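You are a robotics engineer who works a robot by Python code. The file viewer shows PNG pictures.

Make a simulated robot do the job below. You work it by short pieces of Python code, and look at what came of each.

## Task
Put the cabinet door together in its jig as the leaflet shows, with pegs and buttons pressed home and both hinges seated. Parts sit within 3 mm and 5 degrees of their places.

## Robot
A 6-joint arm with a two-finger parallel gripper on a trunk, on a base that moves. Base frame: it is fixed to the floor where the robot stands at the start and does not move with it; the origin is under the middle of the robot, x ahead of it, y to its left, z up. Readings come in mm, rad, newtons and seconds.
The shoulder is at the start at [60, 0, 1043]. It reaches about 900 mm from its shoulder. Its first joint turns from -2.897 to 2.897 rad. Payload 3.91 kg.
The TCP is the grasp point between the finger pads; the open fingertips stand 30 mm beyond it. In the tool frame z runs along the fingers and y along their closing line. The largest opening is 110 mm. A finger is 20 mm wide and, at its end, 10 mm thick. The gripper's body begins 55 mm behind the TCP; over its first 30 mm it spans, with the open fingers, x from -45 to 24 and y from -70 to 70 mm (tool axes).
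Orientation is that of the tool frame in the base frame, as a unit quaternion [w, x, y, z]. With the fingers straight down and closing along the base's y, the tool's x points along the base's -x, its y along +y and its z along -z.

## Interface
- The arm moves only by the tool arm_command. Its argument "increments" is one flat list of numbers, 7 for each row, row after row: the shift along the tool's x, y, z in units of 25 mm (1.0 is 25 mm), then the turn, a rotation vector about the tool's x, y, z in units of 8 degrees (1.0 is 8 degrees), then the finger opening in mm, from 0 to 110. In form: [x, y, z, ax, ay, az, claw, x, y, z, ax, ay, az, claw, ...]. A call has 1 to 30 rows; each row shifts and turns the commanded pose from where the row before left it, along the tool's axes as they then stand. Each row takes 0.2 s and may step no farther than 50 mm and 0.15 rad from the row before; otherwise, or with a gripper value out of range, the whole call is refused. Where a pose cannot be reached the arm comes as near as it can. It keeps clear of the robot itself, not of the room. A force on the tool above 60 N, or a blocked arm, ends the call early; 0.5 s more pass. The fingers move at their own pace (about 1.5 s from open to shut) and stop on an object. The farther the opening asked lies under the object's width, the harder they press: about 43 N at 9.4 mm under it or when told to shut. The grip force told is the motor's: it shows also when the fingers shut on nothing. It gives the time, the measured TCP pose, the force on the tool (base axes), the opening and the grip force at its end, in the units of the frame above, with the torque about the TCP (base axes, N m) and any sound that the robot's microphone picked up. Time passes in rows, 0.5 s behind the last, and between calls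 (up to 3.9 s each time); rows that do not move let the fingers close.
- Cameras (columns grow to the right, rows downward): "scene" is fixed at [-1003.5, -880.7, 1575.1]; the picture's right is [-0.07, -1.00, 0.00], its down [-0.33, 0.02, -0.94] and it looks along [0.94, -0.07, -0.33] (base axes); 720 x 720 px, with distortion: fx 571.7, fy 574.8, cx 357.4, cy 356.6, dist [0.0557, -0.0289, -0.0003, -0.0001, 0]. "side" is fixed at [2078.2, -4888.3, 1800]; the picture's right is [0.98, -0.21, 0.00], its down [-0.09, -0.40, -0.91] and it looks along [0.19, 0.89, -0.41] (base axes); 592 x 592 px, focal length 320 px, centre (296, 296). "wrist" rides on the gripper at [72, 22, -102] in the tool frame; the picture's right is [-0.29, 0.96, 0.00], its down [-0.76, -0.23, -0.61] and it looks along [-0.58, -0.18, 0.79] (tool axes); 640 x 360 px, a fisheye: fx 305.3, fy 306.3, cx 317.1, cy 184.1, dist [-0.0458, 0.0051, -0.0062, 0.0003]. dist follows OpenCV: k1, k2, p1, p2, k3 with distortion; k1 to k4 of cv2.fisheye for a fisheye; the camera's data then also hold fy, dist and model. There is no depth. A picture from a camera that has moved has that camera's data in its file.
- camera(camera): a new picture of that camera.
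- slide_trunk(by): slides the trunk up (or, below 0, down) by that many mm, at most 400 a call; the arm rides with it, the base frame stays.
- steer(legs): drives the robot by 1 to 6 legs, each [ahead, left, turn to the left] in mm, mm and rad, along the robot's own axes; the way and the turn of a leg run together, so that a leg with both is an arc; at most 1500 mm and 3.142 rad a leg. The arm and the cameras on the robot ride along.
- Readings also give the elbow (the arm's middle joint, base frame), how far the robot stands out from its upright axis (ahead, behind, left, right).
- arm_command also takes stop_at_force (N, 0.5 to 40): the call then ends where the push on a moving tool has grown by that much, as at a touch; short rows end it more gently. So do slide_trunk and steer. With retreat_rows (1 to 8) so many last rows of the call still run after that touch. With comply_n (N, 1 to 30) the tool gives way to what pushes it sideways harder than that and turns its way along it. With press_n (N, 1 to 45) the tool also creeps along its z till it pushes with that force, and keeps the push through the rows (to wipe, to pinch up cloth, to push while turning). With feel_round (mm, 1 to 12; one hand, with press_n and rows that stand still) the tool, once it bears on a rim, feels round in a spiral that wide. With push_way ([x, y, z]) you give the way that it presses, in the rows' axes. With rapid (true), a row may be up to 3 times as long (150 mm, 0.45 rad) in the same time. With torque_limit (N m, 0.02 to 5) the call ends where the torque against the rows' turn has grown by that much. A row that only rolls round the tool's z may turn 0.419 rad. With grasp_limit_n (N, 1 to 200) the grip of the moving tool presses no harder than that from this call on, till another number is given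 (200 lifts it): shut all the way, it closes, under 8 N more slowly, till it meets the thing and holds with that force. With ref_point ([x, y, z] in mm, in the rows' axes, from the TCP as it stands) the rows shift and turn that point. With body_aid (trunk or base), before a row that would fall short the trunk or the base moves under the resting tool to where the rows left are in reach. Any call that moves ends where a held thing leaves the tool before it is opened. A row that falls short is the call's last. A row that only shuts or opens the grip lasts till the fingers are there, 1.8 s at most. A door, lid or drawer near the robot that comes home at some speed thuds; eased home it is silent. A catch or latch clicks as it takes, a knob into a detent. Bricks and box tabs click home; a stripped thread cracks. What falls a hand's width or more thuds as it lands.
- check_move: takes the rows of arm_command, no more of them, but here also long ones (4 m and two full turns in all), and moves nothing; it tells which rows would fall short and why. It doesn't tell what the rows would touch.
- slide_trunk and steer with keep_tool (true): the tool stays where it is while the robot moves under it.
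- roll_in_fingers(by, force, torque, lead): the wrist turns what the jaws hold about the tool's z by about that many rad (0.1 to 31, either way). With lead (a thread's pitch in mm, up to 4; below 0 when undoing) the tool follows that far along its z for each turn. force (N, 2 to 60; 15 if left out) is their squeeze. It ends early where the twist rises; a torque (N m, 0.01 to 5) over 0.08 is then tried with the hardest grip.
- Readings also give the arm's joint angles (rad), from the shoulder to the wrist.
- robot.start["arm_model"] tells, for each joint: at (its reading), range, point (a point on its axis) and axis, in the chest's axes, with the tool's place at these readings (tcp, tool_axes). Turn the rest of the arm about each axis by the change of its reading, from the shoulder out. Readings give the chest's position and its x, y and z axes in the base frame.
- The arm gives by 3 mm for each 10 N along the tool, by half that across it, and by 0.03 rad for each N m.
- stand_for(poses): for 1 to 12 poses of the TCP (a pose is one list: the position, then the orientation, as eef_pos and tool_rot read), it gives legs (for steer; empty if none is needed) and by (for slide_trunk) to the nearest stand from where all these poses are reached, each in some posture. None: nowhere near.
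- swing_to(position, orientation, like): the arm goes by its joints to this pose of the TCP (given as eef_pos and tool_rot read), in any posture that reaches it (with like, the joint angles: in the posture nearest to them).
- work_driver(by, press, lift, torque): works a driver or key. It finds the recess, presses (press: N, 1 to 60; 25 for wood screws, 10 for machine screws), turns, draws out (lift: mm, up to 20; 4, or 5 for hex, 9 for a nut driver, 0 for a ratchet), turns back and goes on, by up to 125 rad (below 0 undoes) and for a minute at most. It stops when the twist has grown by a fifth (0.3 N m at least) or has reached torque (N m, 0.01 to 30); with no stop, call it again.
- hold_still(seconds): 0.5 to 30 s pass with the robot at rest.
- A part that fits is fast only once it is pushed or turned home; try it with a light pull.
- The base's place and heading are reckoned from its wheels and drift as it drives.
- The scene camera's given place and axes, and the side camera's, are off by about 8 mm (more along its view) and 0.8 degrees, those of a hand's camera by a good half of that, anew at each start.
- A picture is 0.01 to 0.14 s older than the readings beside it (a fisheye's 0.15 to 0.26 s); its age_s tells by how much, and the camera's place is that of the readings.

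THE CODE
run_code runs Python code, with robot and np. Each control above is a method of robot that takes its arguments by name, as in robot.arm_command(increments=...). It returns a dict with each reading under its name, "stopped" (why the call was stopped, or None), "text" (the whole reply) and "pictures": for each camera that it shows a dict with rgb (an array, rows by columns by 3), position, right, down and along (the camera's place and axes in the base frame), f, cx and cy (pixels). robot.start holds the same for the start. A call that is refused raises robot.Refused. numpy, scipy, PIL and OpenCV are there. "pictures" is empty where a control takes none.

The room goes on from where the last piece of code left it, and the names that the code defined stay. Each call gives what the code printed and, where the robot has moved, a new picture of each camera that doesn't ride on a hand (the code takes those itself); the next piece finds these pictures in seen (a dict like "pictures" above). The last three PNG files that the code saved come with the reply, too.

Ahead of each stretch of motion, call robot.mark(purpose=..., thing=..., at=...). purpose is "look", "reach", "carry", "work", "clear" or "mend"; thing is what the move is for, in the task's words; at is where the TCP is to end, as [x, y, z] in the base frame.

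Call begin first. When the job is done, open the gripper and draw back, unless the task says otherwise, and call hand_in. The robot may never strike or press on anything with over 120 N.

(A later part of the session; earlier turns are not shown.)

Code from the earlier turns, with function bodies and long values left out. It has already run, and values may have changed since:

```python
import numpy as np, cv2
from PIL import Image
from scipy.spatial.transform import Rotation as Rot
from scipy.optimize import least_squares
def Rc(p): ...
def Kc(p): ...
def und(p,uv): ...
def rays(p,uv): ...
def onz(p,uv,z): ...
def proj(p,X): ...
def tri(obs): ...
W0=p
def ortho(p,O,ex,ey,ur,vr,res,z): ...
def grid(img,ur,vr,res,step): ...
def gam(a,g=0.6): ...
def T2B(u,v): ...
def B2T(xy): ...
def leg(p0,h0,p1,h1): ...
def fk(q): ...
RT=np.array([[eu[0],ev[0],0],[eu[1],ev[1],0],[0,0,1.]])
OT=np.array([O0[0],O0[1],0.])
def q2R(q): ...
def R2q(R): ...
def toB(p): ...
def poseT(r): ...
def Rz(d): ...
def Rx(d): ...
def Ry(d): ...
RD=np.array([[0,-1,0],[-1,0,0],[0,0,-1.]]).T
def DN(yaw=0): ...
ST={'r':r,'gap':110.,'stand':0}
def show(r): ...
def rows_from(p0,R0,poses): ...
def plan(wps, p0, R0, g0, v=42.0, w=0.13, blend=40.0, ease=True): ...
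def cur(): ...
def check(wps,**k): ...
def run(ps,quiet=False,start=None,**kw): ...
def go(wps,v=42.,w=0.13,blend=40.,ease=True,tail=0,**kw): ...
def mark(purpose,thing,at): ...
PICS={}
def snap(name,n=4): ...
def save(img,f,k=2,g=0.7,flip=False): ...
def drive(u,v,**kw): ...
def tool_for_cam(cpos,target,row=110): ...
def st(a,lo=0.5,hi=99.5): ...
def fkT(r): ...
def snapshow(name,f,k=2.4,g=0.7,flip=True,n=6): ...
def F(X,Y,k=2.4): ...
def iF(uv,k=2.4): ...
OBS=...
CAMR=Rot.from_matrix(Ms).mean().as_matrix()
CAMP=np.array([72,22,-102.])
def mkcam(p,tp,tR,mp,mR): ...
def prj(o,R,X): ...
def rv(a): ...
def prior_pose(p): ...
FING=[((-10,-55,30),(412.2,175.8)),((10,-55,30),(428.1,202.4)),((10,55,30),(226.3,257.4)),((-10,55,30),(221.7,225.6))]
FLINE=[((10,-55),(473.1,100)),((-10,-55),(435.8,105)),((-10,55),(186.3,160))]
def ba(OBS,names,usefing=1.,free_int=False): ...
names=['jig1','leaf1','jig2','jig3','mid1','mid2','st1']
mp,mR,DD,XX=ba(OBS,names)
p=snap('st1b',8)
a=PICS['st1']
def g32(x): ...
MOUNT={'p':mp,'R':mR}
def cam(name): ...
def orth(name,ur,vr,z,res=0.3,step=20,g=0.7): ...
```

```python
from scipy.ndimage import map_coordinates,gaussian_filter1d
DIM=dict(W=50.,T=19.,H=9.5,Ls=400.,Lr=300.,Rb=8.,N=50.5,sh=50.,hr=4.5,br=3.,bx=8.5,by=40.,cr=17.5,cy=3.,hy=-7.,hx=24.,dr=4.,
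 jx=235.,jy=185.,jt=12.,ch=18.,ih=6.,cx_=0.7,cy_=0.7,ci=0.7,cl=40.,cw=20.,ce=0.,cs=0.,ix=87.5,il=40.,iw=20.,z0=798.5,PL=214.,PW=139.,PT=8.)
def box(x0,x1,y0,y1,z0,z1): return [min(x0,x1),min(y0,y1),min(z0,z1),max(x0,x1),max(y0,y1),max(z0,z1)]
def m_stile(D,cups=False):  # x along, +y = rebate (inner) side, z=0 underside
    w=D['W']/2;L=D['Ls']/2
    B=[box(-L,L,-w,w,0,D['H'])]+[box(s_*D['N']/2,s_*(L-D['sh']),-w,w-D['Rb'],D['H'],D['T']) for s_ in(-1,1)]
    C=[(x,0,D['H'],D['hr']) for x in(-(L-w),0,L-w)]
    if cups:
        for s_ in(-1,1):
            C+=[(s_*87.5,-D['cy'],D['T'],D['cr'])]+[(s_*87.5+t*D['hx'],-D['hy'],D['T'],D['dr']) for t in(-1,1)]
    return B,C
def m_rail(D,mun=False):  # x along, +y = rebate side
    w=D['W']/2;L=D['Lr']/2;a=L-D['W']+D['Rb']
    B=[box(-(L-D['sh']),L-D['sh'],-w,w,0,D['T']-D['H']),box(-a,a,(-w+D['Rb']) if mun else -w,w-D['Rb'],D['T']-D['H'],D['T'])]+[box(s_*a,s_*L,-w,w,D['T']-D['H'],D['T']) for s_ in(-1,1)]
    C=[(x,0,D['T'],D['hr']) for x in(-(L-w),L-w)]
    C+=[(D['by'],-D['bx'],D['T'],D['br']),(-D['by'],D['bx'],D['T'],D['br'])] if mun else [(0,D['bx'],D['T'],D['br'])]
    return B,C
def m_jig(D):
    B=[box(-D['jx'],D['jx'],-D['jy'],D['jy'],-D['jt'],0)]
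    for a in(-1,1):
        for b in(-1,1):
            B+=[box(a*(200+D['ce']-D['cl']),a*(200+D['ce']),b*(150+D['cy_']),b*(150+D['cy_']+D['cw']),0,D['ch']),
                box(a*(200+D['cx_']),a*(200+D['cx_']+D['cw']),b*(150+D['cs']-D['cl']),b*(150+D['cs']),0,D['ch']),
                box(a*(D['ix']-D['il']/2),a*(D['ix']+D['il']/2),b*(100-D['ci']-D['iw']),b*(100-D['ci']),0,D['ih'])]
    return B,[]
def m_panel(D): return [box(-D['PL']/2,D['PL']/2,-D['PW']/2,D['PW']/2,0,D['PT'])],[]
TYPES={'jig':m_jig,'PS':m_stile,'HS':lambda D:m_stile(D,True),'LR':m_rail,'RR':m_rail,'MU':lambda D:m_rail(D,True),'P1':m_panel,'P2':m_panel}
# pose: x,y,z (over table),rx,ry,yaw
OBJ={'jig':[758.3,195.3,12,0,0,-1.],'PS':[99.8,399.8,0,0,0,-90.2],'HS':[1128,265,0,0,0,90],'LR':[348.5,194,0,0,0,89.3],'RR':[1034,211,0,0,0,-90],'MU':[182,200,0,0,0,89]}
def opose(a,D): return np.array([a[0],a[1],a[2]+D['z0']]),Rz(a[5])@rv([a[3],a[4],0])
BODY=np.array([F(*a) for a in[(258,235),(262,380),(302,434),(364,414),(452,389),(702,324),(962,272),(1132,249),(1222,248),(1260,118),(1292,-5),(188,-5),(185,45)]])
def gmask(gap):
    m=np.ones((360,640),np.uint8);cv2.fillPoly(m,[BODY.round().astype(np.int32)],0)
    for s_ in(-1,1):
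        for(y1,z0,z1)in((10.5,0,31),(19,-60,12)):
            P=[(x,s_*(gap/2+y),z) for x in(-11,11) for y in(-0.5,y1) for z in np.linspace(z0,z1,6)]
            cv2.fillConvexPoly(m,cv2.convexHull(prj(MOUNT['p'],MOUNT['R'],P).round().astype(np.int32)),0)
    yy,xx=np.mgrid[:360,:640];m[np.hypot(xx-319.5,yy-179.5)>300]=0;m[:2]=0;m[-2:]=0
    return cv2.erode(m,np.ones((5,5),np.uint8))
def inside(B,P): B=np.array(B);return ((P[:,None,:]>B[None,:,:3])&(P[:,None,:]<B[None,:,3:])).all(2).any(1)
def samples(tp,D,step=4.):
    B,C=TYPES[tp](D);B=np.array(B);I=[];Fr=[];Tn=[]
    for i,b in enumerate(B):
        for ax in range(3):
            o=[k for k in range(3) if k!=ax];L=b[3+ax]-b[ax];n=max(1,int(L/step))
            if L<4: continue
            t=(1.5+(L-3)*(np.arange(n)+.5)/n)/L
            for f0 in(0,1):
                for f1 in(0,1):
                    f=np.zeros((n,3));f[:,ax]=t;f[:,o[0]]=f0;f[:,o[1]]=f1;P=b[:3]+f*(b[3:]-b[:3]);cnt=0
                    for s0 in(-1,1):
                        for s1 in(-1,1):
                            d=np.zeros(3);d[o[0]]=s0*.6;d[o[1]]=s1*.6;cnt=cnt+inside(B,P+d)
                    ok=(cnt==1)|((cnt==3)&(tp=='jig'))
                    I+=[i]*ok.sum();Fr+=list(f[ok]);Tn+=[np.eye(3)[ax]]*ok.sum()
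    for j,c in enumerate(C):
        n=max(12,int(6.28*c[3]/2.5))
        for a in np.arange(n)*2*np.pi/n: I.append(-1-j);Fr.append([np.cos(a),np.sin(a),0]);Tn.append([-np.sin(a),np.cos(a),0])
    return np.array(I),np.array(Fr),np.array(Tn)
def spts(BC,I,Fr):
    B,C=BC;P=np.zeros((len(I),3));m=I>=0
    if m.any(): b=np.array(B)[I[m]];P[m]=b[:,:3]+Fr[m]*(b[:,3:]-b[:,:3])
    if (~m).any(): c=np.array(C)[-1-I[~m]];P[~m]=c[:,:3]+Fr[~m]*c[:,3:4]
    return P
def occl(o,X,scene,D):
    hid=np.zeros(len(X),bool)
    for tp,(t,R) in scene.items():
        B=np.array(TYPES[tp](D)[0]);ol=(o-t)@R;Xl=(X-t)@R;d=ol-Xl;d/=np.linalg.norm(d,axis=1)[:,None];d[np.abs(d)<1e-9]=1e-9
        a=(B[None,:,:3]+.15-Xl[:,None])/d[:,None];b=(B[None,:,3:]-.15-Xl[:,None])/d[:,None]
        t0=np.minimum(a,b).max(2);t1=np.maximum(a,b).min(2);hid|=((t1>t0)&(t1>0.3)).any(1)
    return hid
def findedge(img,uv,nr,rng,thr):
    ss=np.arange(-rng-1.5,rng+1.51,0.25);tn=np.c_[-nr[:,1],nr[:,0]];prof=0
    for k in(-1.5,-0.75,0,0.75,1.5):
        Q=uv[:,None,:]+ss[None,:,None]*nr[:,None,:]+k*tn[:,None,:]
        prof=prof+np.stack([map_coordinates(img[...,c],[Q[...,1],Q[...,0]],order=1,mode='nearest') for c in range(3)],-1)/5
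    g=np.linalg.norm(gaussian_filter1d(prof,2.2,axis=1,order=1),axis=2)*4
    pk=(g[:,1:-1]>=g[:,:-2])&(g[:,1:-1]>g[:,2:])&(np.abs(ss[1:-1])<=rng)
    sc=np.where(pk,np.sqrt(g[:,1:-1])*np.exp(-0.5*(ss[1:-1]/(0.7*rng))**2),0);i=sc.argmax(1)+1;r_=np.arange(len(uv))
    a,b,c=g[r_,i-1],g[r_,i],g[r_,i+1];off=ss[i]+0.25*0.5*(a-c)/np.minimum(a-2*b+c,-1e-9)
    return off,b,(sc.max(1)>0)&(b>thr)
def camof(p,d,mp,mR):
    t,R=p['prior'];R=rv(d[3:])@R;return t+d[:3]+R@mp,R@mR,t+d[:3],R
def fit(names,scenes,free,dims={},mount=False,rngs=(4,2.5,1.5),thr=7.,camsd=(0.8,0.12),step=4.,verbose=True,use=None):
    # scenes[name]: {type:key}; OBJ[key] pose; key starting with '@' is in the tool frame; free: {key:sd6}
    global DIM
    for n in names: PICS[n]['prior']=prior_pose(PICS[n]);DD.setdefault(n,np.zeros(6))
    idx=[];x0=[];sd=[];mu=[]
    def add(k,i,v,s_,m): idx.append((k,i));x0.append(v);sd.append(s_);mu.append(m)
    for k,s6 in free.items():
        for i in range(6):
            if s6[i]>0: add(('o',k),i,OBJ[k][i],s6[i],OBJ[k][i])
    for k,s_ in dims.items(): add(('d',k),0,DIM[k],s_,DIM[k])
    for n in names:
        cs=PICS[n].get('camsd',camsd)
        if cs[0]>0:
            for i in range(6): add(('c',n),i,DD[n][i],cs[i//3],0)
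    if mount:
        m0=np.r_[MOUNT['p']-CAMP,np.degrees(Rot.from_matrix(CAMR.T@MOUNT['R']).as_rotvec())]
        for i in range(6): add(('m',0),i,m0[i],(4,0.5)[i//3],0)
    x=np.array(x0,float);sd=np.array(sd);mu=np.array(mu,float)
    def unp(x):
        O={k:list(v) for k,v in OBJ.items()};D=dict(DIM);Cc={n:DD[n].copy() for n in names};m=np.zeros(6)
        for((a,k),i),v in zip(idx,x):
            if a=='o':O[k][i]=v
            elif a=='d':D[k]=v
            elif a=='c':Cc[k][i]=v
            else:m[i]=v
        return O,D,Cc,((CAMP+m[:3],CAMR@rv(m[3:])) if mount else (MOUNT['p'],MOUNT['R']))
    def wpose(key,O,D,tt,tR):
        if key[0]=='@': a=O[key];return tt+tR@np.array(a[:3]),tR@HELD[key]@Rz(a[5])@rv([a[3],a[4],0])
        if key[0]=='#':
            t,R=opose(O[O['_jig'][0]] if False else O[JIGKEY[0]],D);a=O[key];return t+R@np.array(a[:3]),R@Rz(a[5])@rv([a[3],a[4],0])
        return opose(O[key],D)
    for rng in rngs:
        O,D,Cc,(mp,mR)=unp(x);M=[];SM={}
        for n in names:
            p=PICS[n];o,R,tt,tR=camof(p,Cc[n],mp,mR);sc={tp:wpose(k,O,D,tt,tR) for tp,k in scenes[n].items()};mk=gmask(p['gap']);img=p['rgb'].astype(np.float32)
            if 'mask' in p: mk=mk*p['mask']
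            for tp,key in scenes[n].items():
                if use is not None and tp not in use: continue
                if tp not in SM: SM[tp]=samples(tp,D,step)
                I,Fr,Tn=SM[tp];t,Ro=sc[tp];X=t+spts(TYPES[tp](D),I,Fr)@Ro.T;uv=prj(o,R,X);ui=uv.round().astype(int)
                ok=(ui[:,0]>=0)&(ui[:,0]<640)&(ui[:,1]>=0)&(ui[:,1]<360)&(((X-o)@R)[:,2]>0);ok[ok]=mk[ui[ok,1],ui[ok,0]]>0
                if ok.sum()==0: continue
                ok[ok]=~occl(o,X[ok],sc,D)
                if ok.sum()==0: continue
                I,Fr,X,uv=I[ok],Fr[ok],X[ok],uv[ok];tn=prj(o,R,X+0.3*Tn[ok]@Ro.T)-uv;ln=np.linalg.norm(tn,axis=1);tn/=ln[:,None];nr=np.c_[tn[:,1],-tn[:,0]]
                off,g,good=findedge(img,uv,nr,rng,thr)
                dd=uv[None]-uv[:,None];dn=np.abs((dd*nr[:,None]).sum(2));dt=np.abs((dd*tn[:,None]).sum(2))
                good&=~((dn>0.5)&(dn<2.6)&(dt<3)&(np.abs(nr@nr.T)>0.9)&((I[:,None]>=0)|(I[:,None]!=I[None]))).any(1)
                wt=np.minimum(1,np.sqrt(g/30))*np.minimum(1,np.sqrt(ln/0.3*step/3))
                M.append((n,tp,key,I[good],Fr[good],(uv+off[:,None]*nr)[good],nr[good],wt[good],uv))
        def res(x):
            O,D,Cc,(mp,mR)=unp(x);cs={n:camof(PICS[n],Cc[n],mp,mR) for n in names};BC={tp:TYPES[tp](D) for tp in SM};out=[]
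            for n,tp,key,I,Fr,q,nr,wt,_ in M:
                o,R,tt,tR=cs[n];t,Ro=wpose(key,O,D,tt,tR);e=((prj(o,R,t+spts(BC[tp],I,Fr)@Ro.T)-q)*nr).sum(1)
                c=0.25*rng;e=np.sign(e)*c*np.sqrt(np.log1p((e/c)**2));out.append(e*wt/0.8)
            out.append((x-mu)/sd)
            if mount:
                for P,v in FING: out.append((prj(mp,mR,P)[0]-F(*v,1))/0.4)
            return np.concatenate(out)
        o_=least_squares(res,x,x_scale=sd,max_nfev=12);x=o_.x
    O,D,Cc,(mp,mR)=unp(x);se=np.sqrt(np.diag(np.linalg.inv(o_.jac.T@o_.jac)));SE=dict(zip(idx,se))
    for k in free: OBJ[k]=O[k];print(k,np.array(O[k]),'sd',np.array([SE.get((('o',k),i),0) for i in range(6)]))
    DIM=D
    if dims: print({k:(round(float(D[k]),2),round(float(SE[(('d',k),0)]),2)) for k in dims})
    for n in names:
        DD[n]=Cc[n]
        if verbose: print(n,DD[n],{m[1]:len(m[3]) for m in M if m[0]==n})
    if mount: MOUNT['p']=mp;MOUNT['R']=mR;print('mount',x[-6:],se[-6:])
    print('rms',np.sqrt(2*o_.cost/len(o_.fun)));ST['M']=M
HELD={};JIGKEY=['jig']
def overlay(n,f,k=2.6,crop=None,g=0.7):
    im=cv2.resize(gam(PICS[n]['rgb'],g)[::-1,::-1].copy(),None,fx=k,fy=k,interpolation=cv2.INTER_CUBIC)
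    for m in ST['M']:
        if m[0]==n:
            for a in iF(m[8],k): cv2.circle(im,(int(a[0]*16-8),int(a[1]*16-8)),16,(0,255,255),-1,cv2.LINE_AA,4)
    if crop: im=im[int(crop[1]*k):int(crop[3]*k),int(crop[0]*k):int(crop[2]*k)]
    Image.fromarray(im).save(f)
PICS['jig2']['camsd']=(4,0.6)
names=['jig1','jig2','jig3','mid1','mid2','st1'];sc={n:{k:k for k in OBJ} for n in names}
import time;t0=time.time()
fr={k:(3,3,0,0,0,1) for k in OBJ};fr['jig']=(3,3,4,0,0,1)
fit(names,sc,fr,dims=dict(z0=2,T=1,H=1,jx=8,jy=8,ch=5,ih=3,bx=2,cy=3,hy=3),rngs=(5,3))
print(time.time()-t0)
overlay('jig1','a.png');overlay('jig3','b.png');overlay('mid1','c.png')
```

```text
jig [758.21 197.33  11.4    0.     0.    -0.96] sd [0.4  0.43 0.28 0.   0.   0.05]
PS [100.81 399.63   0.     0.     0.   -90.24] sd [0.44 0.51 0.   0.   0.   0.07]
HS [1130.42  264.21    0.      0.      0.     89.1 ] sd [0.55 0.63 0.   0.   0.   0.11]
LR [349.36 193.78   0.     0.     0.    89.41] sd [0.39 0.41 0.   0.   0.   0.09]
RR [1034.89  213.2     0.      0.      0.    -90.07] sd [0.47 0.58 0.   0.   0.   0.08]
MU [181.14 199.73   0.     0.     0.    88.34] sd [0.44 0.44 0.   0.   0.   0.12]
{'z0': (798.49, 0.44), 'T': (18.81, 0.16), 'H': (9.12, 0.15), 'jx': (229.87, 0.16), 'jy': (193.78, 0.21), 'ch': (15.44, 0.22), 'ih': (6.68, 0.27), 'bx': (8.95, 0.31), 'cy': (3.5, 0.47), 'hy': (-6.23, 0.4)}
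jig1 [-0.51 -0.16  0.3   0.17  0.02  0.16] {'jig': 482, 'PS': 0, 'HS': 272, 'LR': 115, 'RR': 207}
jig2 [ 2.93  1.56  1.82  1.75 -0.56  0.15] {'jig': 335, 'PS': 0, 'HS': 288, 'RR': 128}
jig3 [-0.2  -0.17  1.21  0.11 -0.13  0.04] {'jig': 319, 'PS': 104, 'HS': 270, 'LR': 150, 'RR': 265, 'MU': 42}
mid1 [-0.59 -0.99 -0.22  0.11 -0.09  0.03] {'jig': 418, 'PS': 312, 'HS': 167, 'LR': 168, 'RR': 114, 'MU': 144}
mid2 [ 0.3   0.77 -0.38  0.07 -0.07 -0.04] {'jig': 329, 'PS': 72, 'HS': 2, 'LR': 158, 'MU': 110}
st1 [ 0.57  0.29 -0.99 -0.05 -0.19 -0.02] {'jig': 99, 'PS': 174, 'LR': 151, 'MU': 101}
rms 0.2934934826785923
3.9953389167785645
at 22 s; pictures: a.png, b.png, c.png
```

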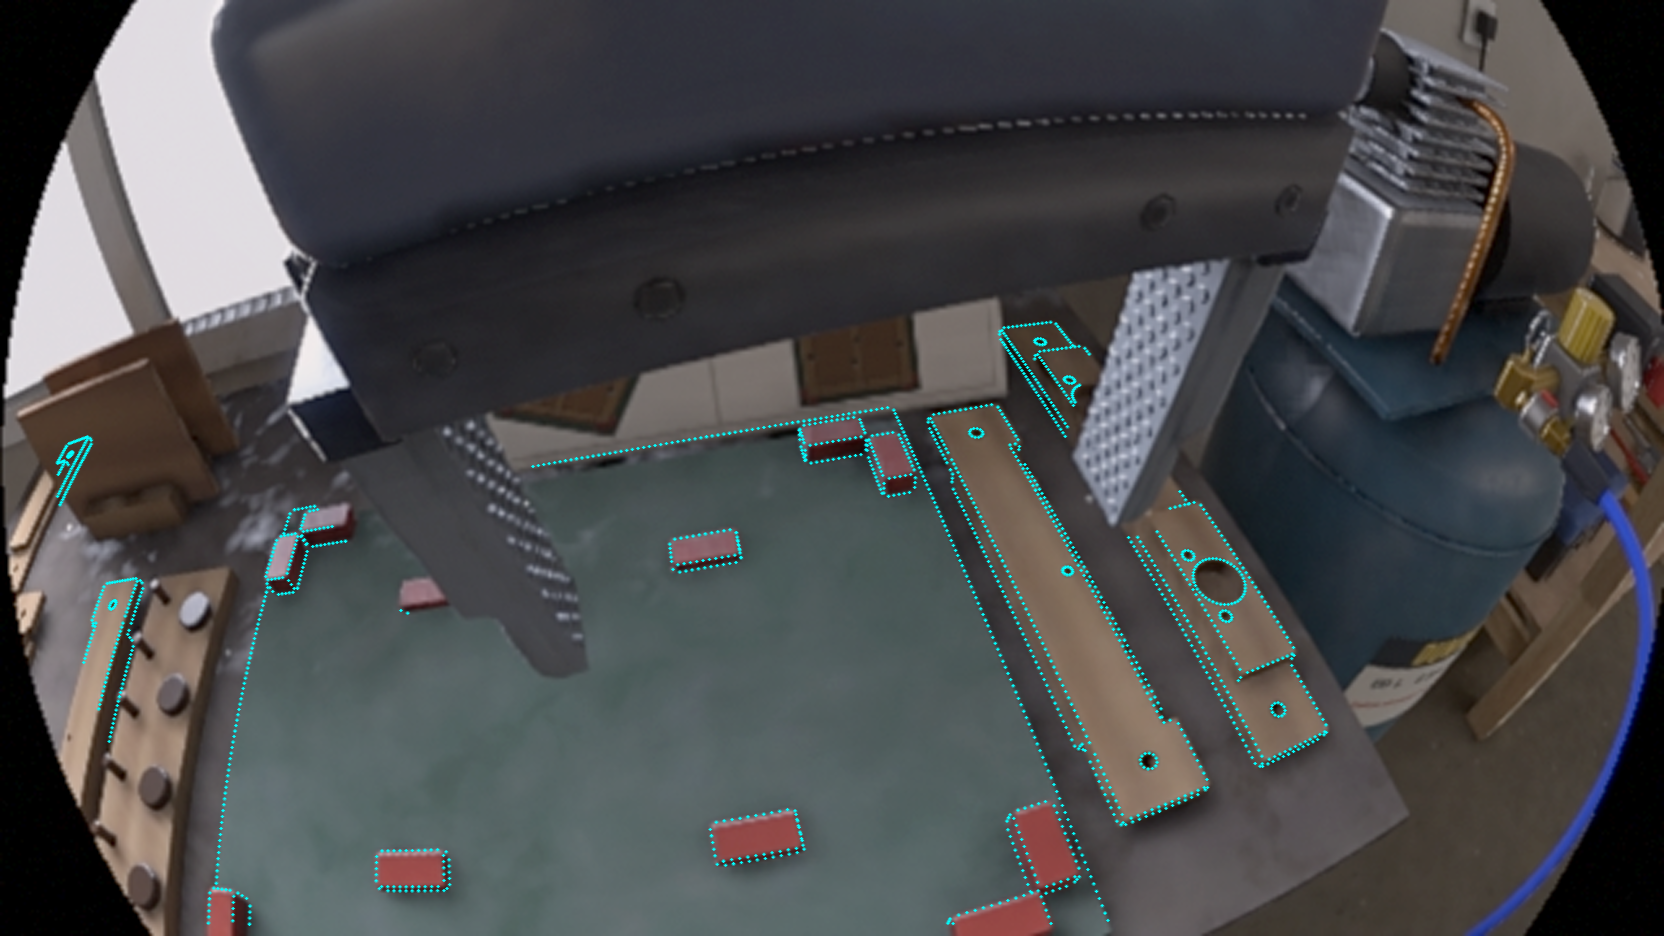

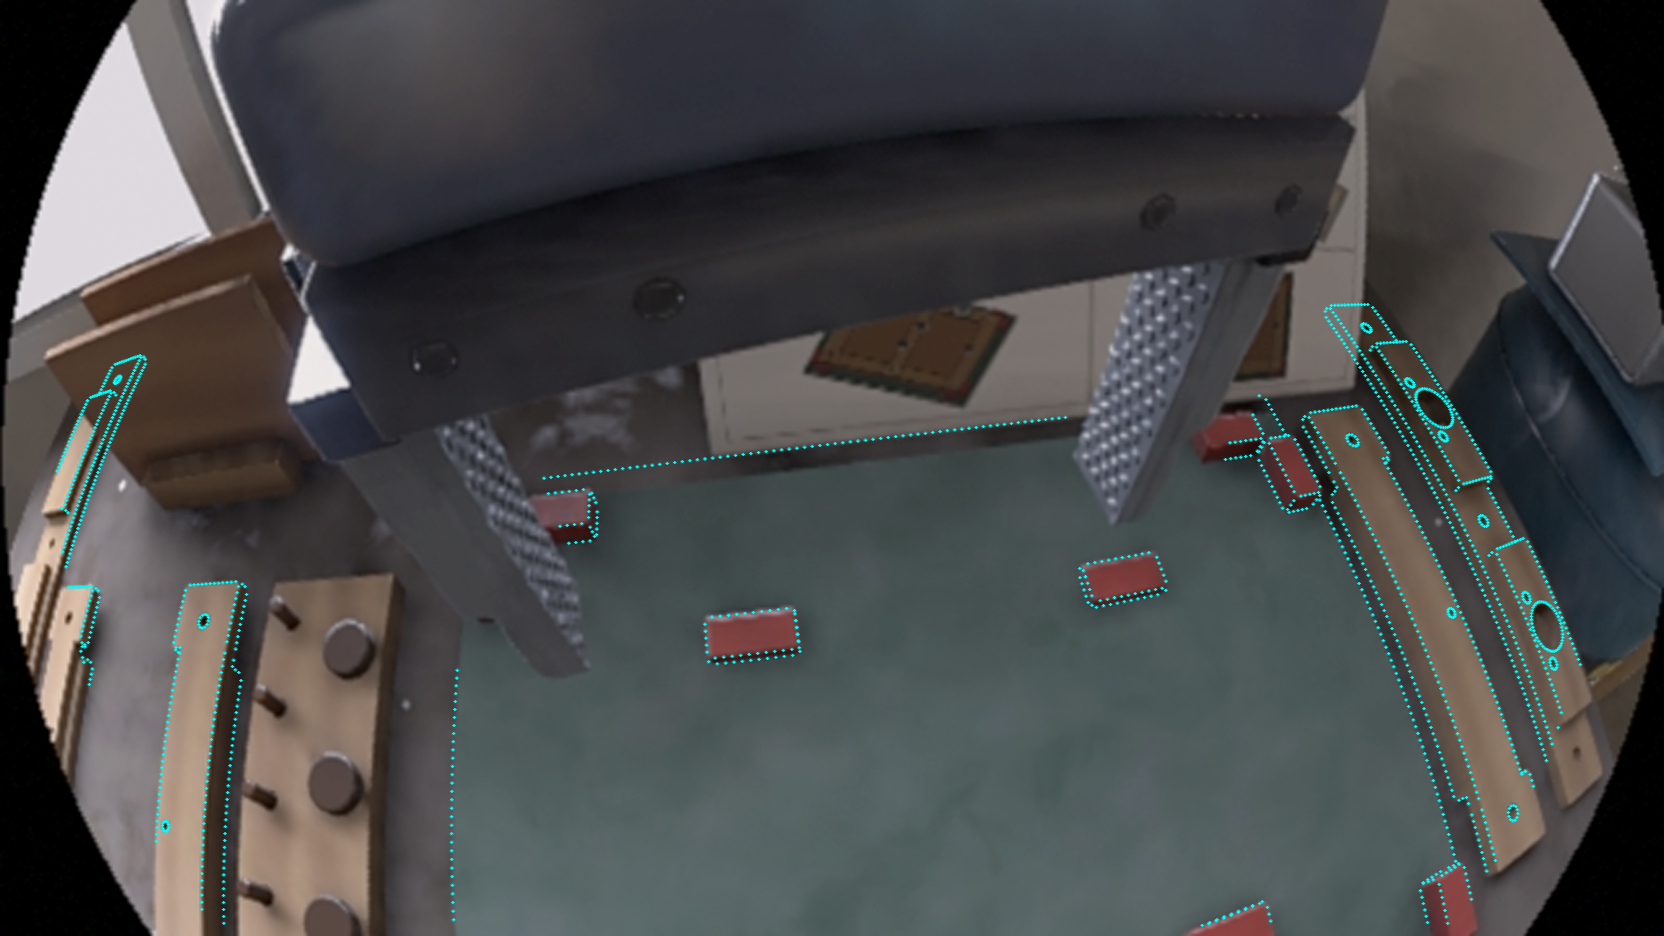

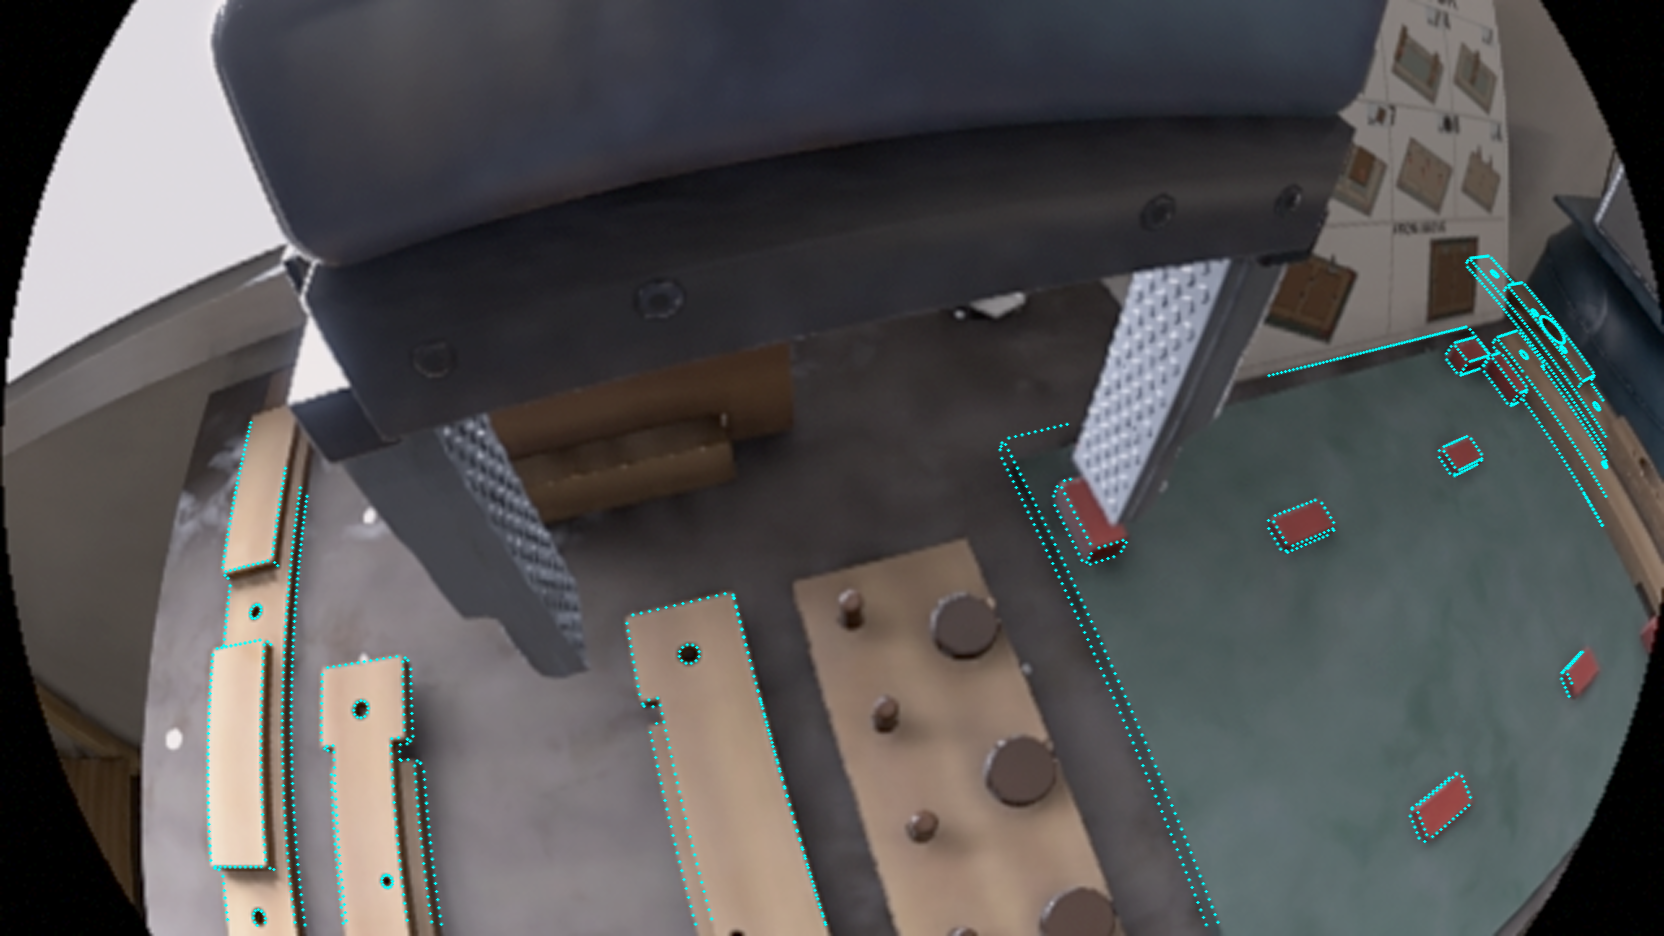

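```python
DIM.update(jy=180,jx=230,ch=16,ih=5)
names=['jig1','jig3','mid1','mid2','st1'];sc={n:{k:k for k in OBJ} for n in names}
for n in names:
    m=np.ones((360,640),np.uint8)
    if n in('jig1','jig3'): m[190:,:]*=1; m[:,600:]=0
    if n=='mid1': m[:,:55]=0
    PICS[n]['mask']=m
alld=dict(z0=2,T=1,H=1,jx=2,jy=2,ch=3,ih=2,bx=2,cy=2,hy=2,W=1,Rb=1,N=1,sh=1,hr=1,br=1,by=2,cr=1,hx=2,dr=1,cx_=1,cy_=1,ci=1,cl=2,cw=2,ce=2,cs=2,ix=2,il=2,iw=2)
fit(names,sc,fr,dims=alld,mount=True,rngs=(3,2,1.5,1.5))
overlay('jig1','a.png',5,(220,120,540,360));overlay('st1','b.png',5,(180,100,500,360));overlay('jig3','c.png',5,(240,130,560,360))
```

```text
jig [758.51 197.89  11.26   0.     0.    -0.96] sd [0.47 0.54 0.37 0.   0.   0.08]
PS [ 99.98 400.21   0.     0.     0.   -90.14] sd [0.54 0.63 0.   0.   0.   0.09]
HS [1130.8   264.41    0.      0.      0.     89.02] sd [0.78 0.85 0.   0.   0.   0.14]
LR [349.53 194.49   0.     0.     0.    89.41] sd [0.44 0.49 0.   0.   0.   0.1 ]
RR [1035.28  213.51    0.      0.      0.    -90.13] sd [0.64 0.78 0.   0.   0.   0.12]
MU [180.87 200.26   0.     0.     0.    88.39] sd [0.51 0.55 0.   0.   0.   0.14]
{'z0': (798.22, 0.57), 'T': (18.58, 0.19), 'H': (9.0, 0.18), 'jx': (229.81, 0.29), 'jy': (179.02, 0.37), 'ch': (15.68, 0.3), 'ih': (6.48, 0.4), 'bx': (8.85, 0.36), 'cy': (3.58, 0.57), 'hy': (-6.2, 0.54), 'W': (50.36, 0.1), 'Rb': (8.03, 0.08), 'N': (50.54, 0.35), 'sh': (50.36, 0.2), 'hr': (4.69, 0.1), 'br': (2.58, 0.23), 'by': (40.06, 0.47), 'cr': (17.08, 0.3), 'hx': (23.93, 0.55), 'dr': (3.52, 0.37), 'cx_': (0.68, 0.37), 'cy_': (0.46, 0.28), 'ci': (0.56, 0.29), 'cl': (39.64, 0.4), 'cw': (19.61, 0.33), 'ce': (-0.01, 0.45), 'cs': (-0.33, 0.4), 'ix': (87.44, 0.24), 'il': (39.59, 0.42), 'iw': (19.71, 0.37)}
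jig1 [-0.21  0.22 -0.26  0.01  0.08  0.1 ] {'jig': 428, 'HS': 274, 'LR': 81, 'RR': 201}
jig3 [ 0.09 -0.04  0.81 -0.02 -0.1  -0.05] {'jig': 286, 'PS': 3, 'HS': 272, 'LR': 149, 'RR': 262}
mid1 [ 0.05 -0.96 -0.14 -0.    0.06 -0.02] {'jig': 318, 'PS': 310, 'HS': 24, 'LR': 165, 'RR': 25, 'MU': 142}
mid2 [ 0.13  0.44  0.12  0.05  0.02 -0.02] {'jig': 245, 'PS': 75, 'HS': 0, 'LR': 156, 'MU': 109}
st1 [-0.07  0.12 -0.48 -0.07 -0.1   0.  ] {'jig': 75, 'PS': 174, 'LR': 149, 'MU': 97}
mount [ 2.94  2.88 -4.09 -0.09  0.11  0.23] [0.27 0.24 0.31 0.08 0.07 0.06]
rms 0.1909808883400561
at 22 s; pictures: a.png, b.png, c.png
```

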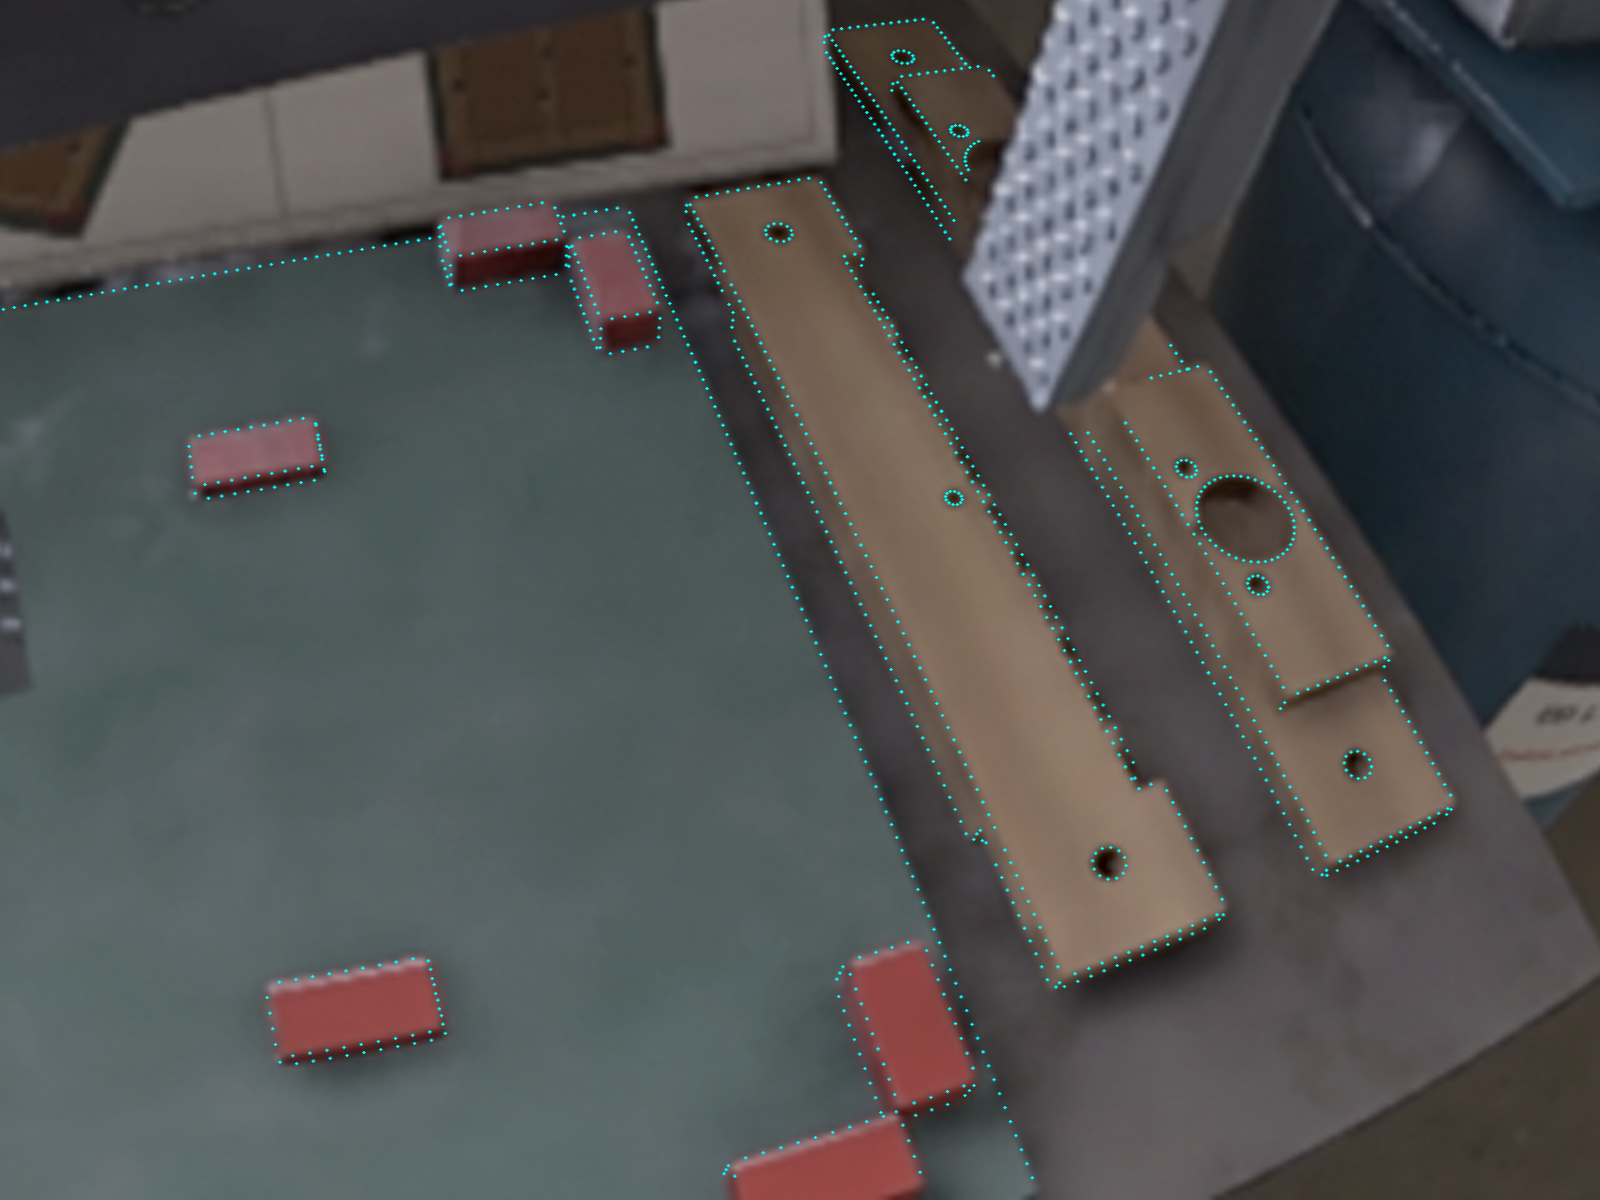

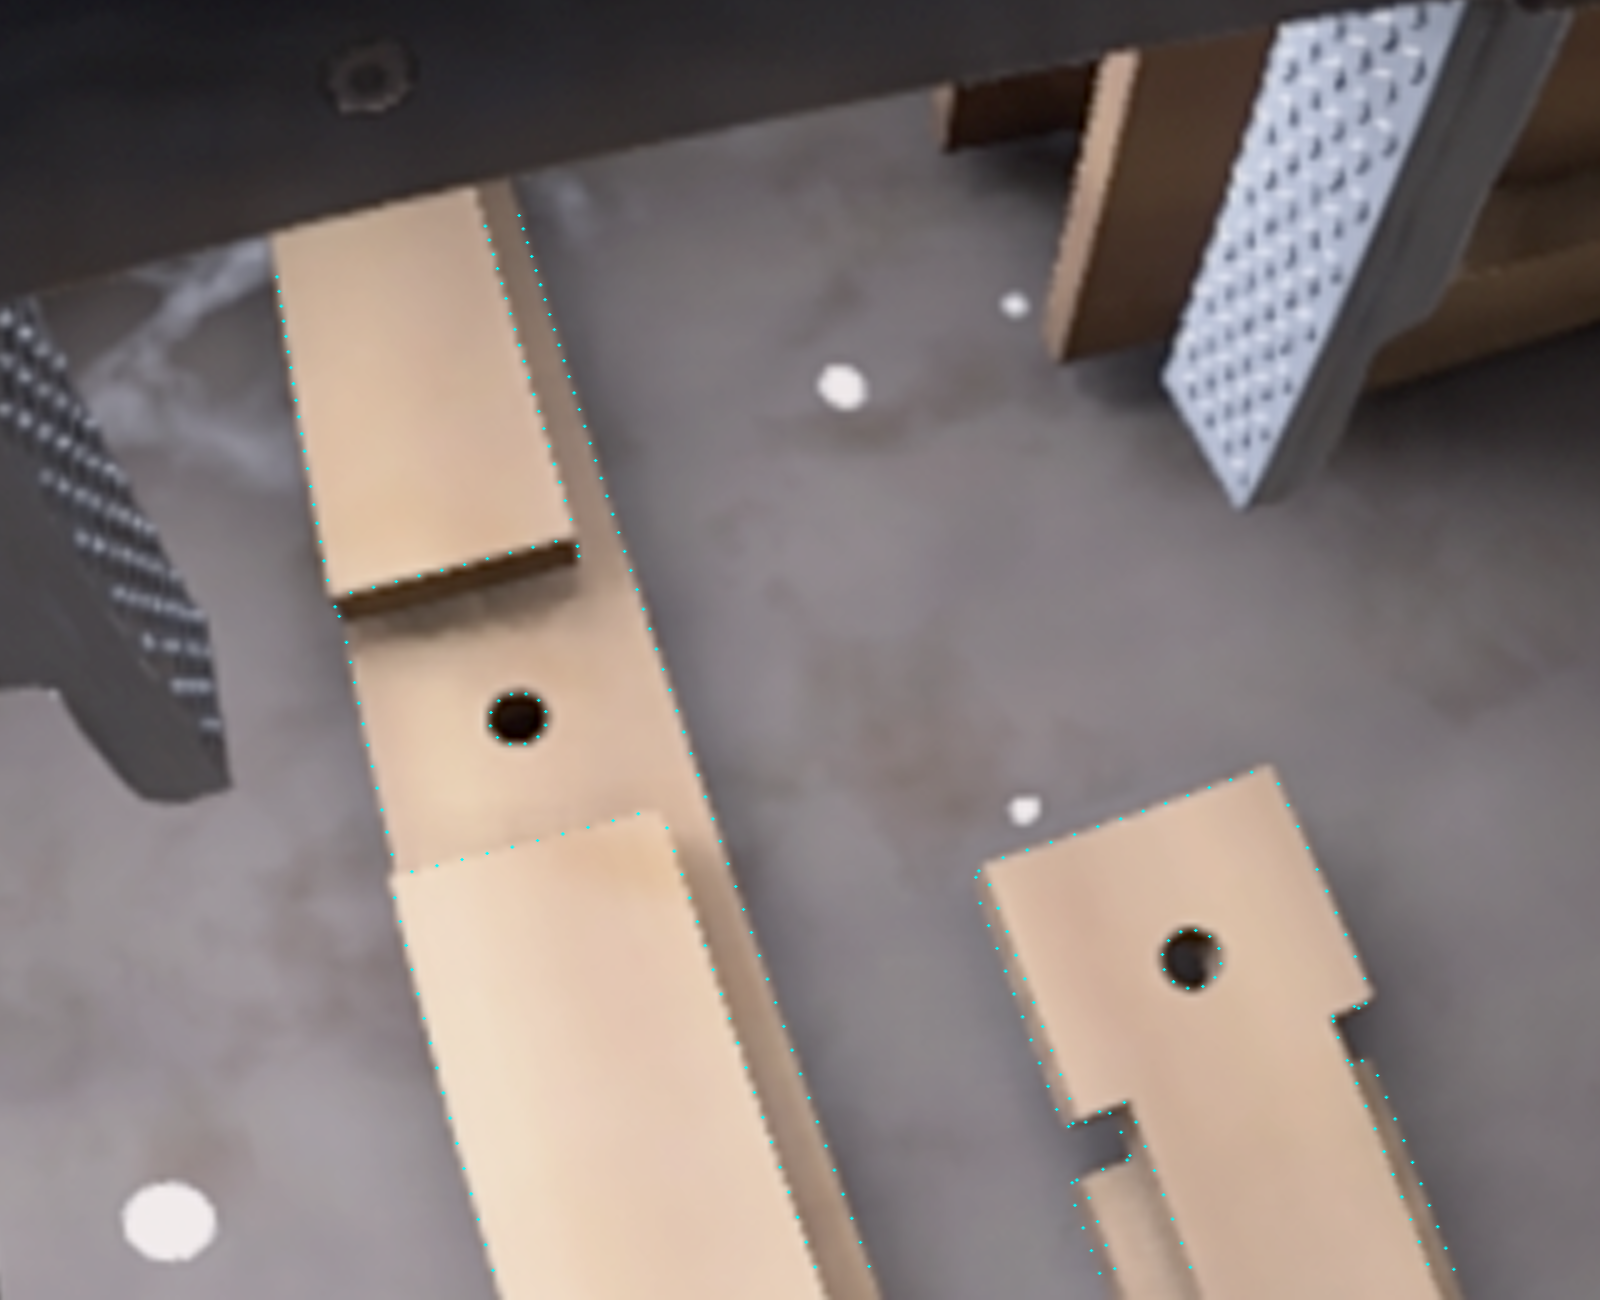

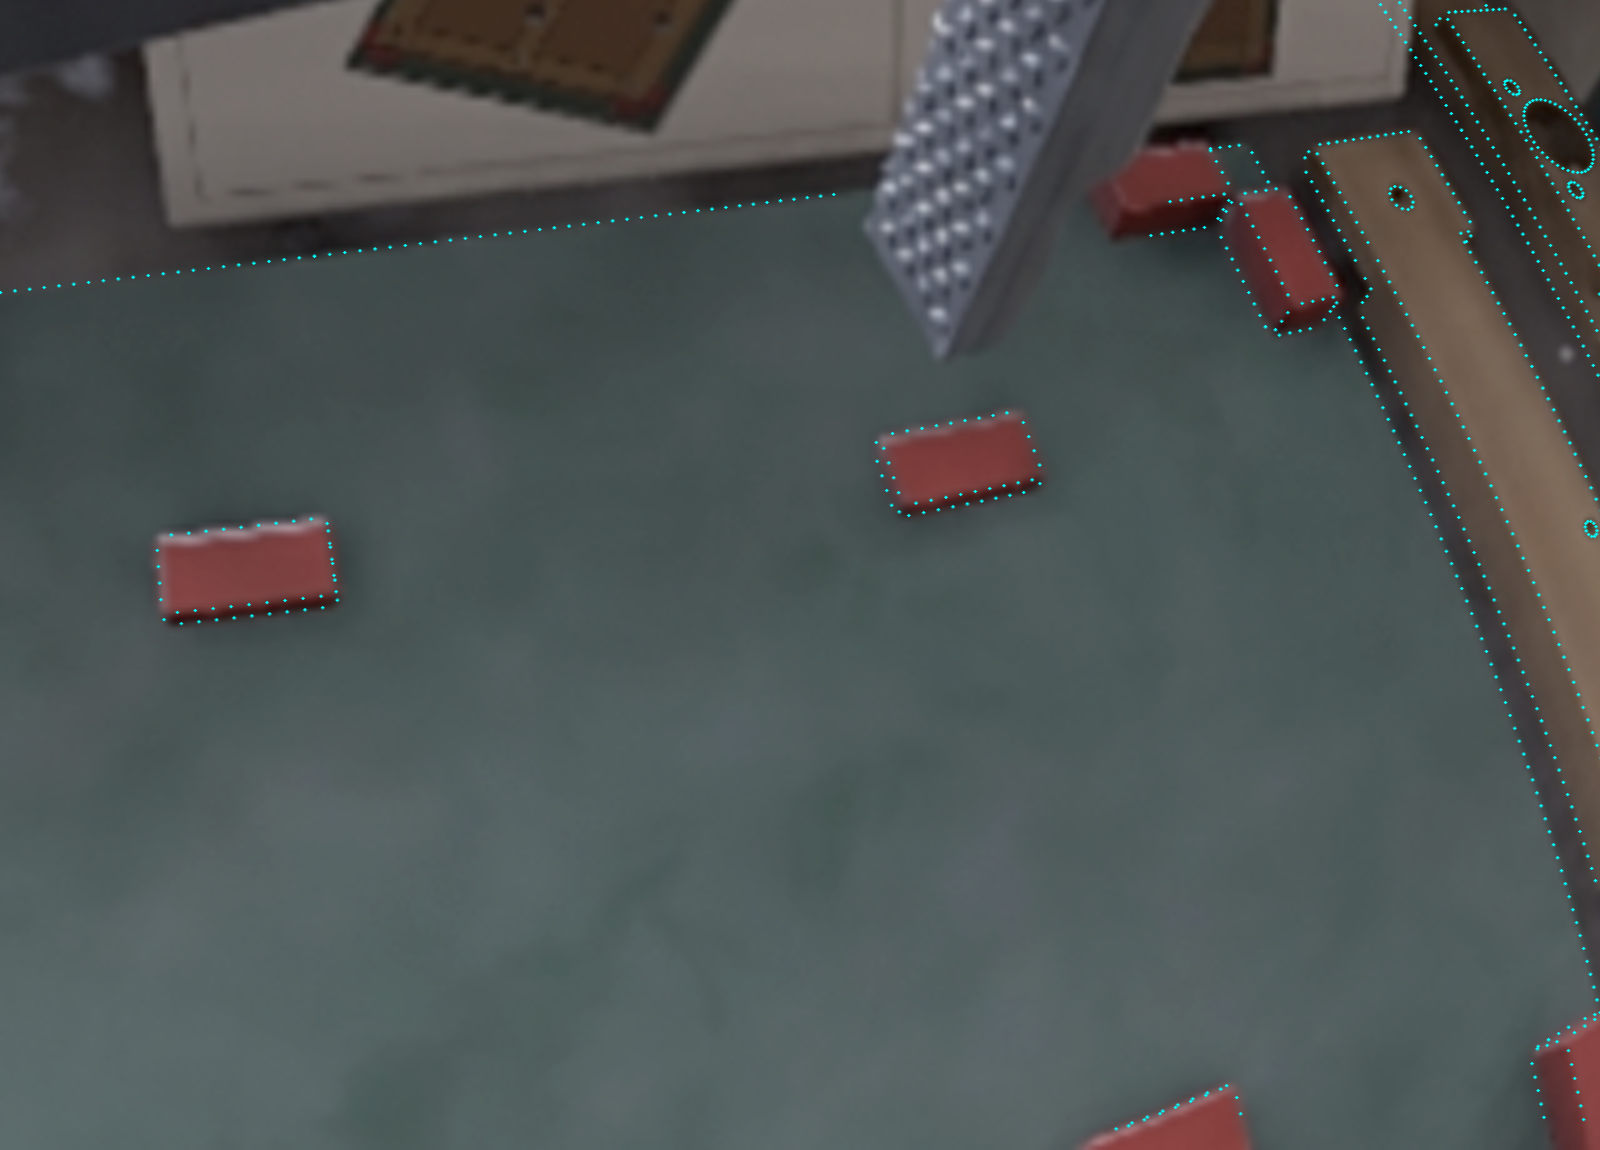

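```python
DIM.update(T=18.3,H=9.,ch=16.,ih=6.,W=50.2,cl=39.8,cw=19.8,il=39.8,iw=19.8,ce=0,cs=0,cx_=0.6,cy_=0.55,ci=0.55,ix=87.5,hx=24.,by=40.,jx=229.9,jy=179.5)
def meas():
    a,Ra=poseT(ST['r']);return a,Ra
def cur(): return ST['est'] if ST.get('est') is not None else meas()
def vis(name):
    p=PICS[name];_,_,t,R=camof(p,DD[name],MOUNT['p'],MOUNT['R']);return t,R
def snap(name,n=5):
    a=[robot.camera(camera='wrist')['pictures']['wrist'] for _ in range(n)]
    p=dict(a[-1]);p['rgb']=np.mean([x['rgb'].astype(float) for x in a],0).round().astype(np.uint8)
    p['position']=RT.T@(p['position']-OT)
    for k in('right','down','along'):p[k]=RT.T@p[k]
    p['pos0']=p['position'].copy();p['R0']=Rc(p)
    p['tp'],p['tR']=meas();p['stand']=ST['stand'];p['gap']=ST['r']['finger_gap'];p['q']=ST['r']['joint angles'];p['est']=cur();PICS[name]=p;DD[name]=np.zeros(6);p['prior']=prior_pose(p)
    return p
def go(wps,v=42.,w=0.13,blend=40.,ease=True,tail=0,**kw):
    p0,R0=cur();ps=plan(wps,p0,R0,ST['gap'],v,w,blend,ease);ps+=[ps[-1]]*tail
    return runps(ps,**kw)
def runps(ps,**kw):
    p0,R0=cur()
    for i in range(0,len(ps),30):
        seg=ps[i:i+30];r=robot.arm_command(increments=rows_from(p0,R0,seg),**kw);ST['r']=r;ST['gap']=seg[-1][2];p0,R0=seg[-1][:2]
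        if r['stopped']: break
    soft=r['stopped'] or any(k in kw for k in('press_n','comply_n','feel_round','body_aid'))
    ST['est']=None if soft else (p0,R0)
    show(r);p,R=meas();print('   meas-target',p-ps[-1][0],np.degrees(Rot.from_matrix(R@ps[-1][1].T).as_rotvec()),'rows',len(ps));return r
def grip(g,**kw):
    p,R=cur();return runps([(p,R,g)],**kw)
def show(r):
    p,R=poseT(r);e=Rot.from_matrix(R@RD.T).as_euler('xyz',degrees=True)
    print('t',r['t'],'TCP',p,'eul',e,'F',RT.T@np.array(r['ft_force']),'Tq',RT.T@np.array(r['wrist_torque']),'gap',r['finger_gap'],r['grasp_force'],'stop',r['stopped'])
    known=('t:','eef_pos','tool_rot','ft_force','wrist_torque','finger_gap','grasp_force','joint angles','elbow','trunk travel','robot x','stands out','chest ','joints allow')
    for l in r['text'].split('\n'):
        if l.strip() and not l.startswith(known): print('   >>',l)
ST['est']=vis('st1');print(ST['est'][0])
a=OBJ['PS'];gp=np.array([a[0],a[1],DIM['z0']+32]);gR=DN(a[5]+90)
check([(gp+[0,0,30],gR),(gp,gR)])
mark('reach','the plain stile',gp)
go([(gp+[0,0,45],gR,72),(gp+[0,0,18],gR,72)],tail=1)
p=snap('st2')
fit(['st2'],{'st2':{'PS':'PS','MU':'MU'}},{},camsd=(1.5,0.3));overlay('st2','a.png')
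print(vis('st2')[0]-cur()[0],np.degrees(Rot.from_matrix(vis('st2')[1]@cur()[1].T).as_rotvec()))
```

```text
[125.63 366.25 926.54]
4 every row is in reach
t 24.1 TCP [ 97.53 400.35 848.8 ] eul [ 0.09  0.21 -0.3 ] F [-0.28  0.14 -0.3 ] Tq [ 0.02 -0.02  0.02] gap 72.0 0.1 stop None
   meas-target [-2.45  0.13  0.58] [ 0.09  0.21 -0.16] rows 5
st2 [ 0.04  0.31 -0.59  0.09  0.16  0.04] {'PS': 166, 'MU': 74}
rms 0.24684399719311967
[-2.28  0.01  0.14] [ 0.2   0.27 -0.13]
at 24 s; pictures: scene, side, a.png
```

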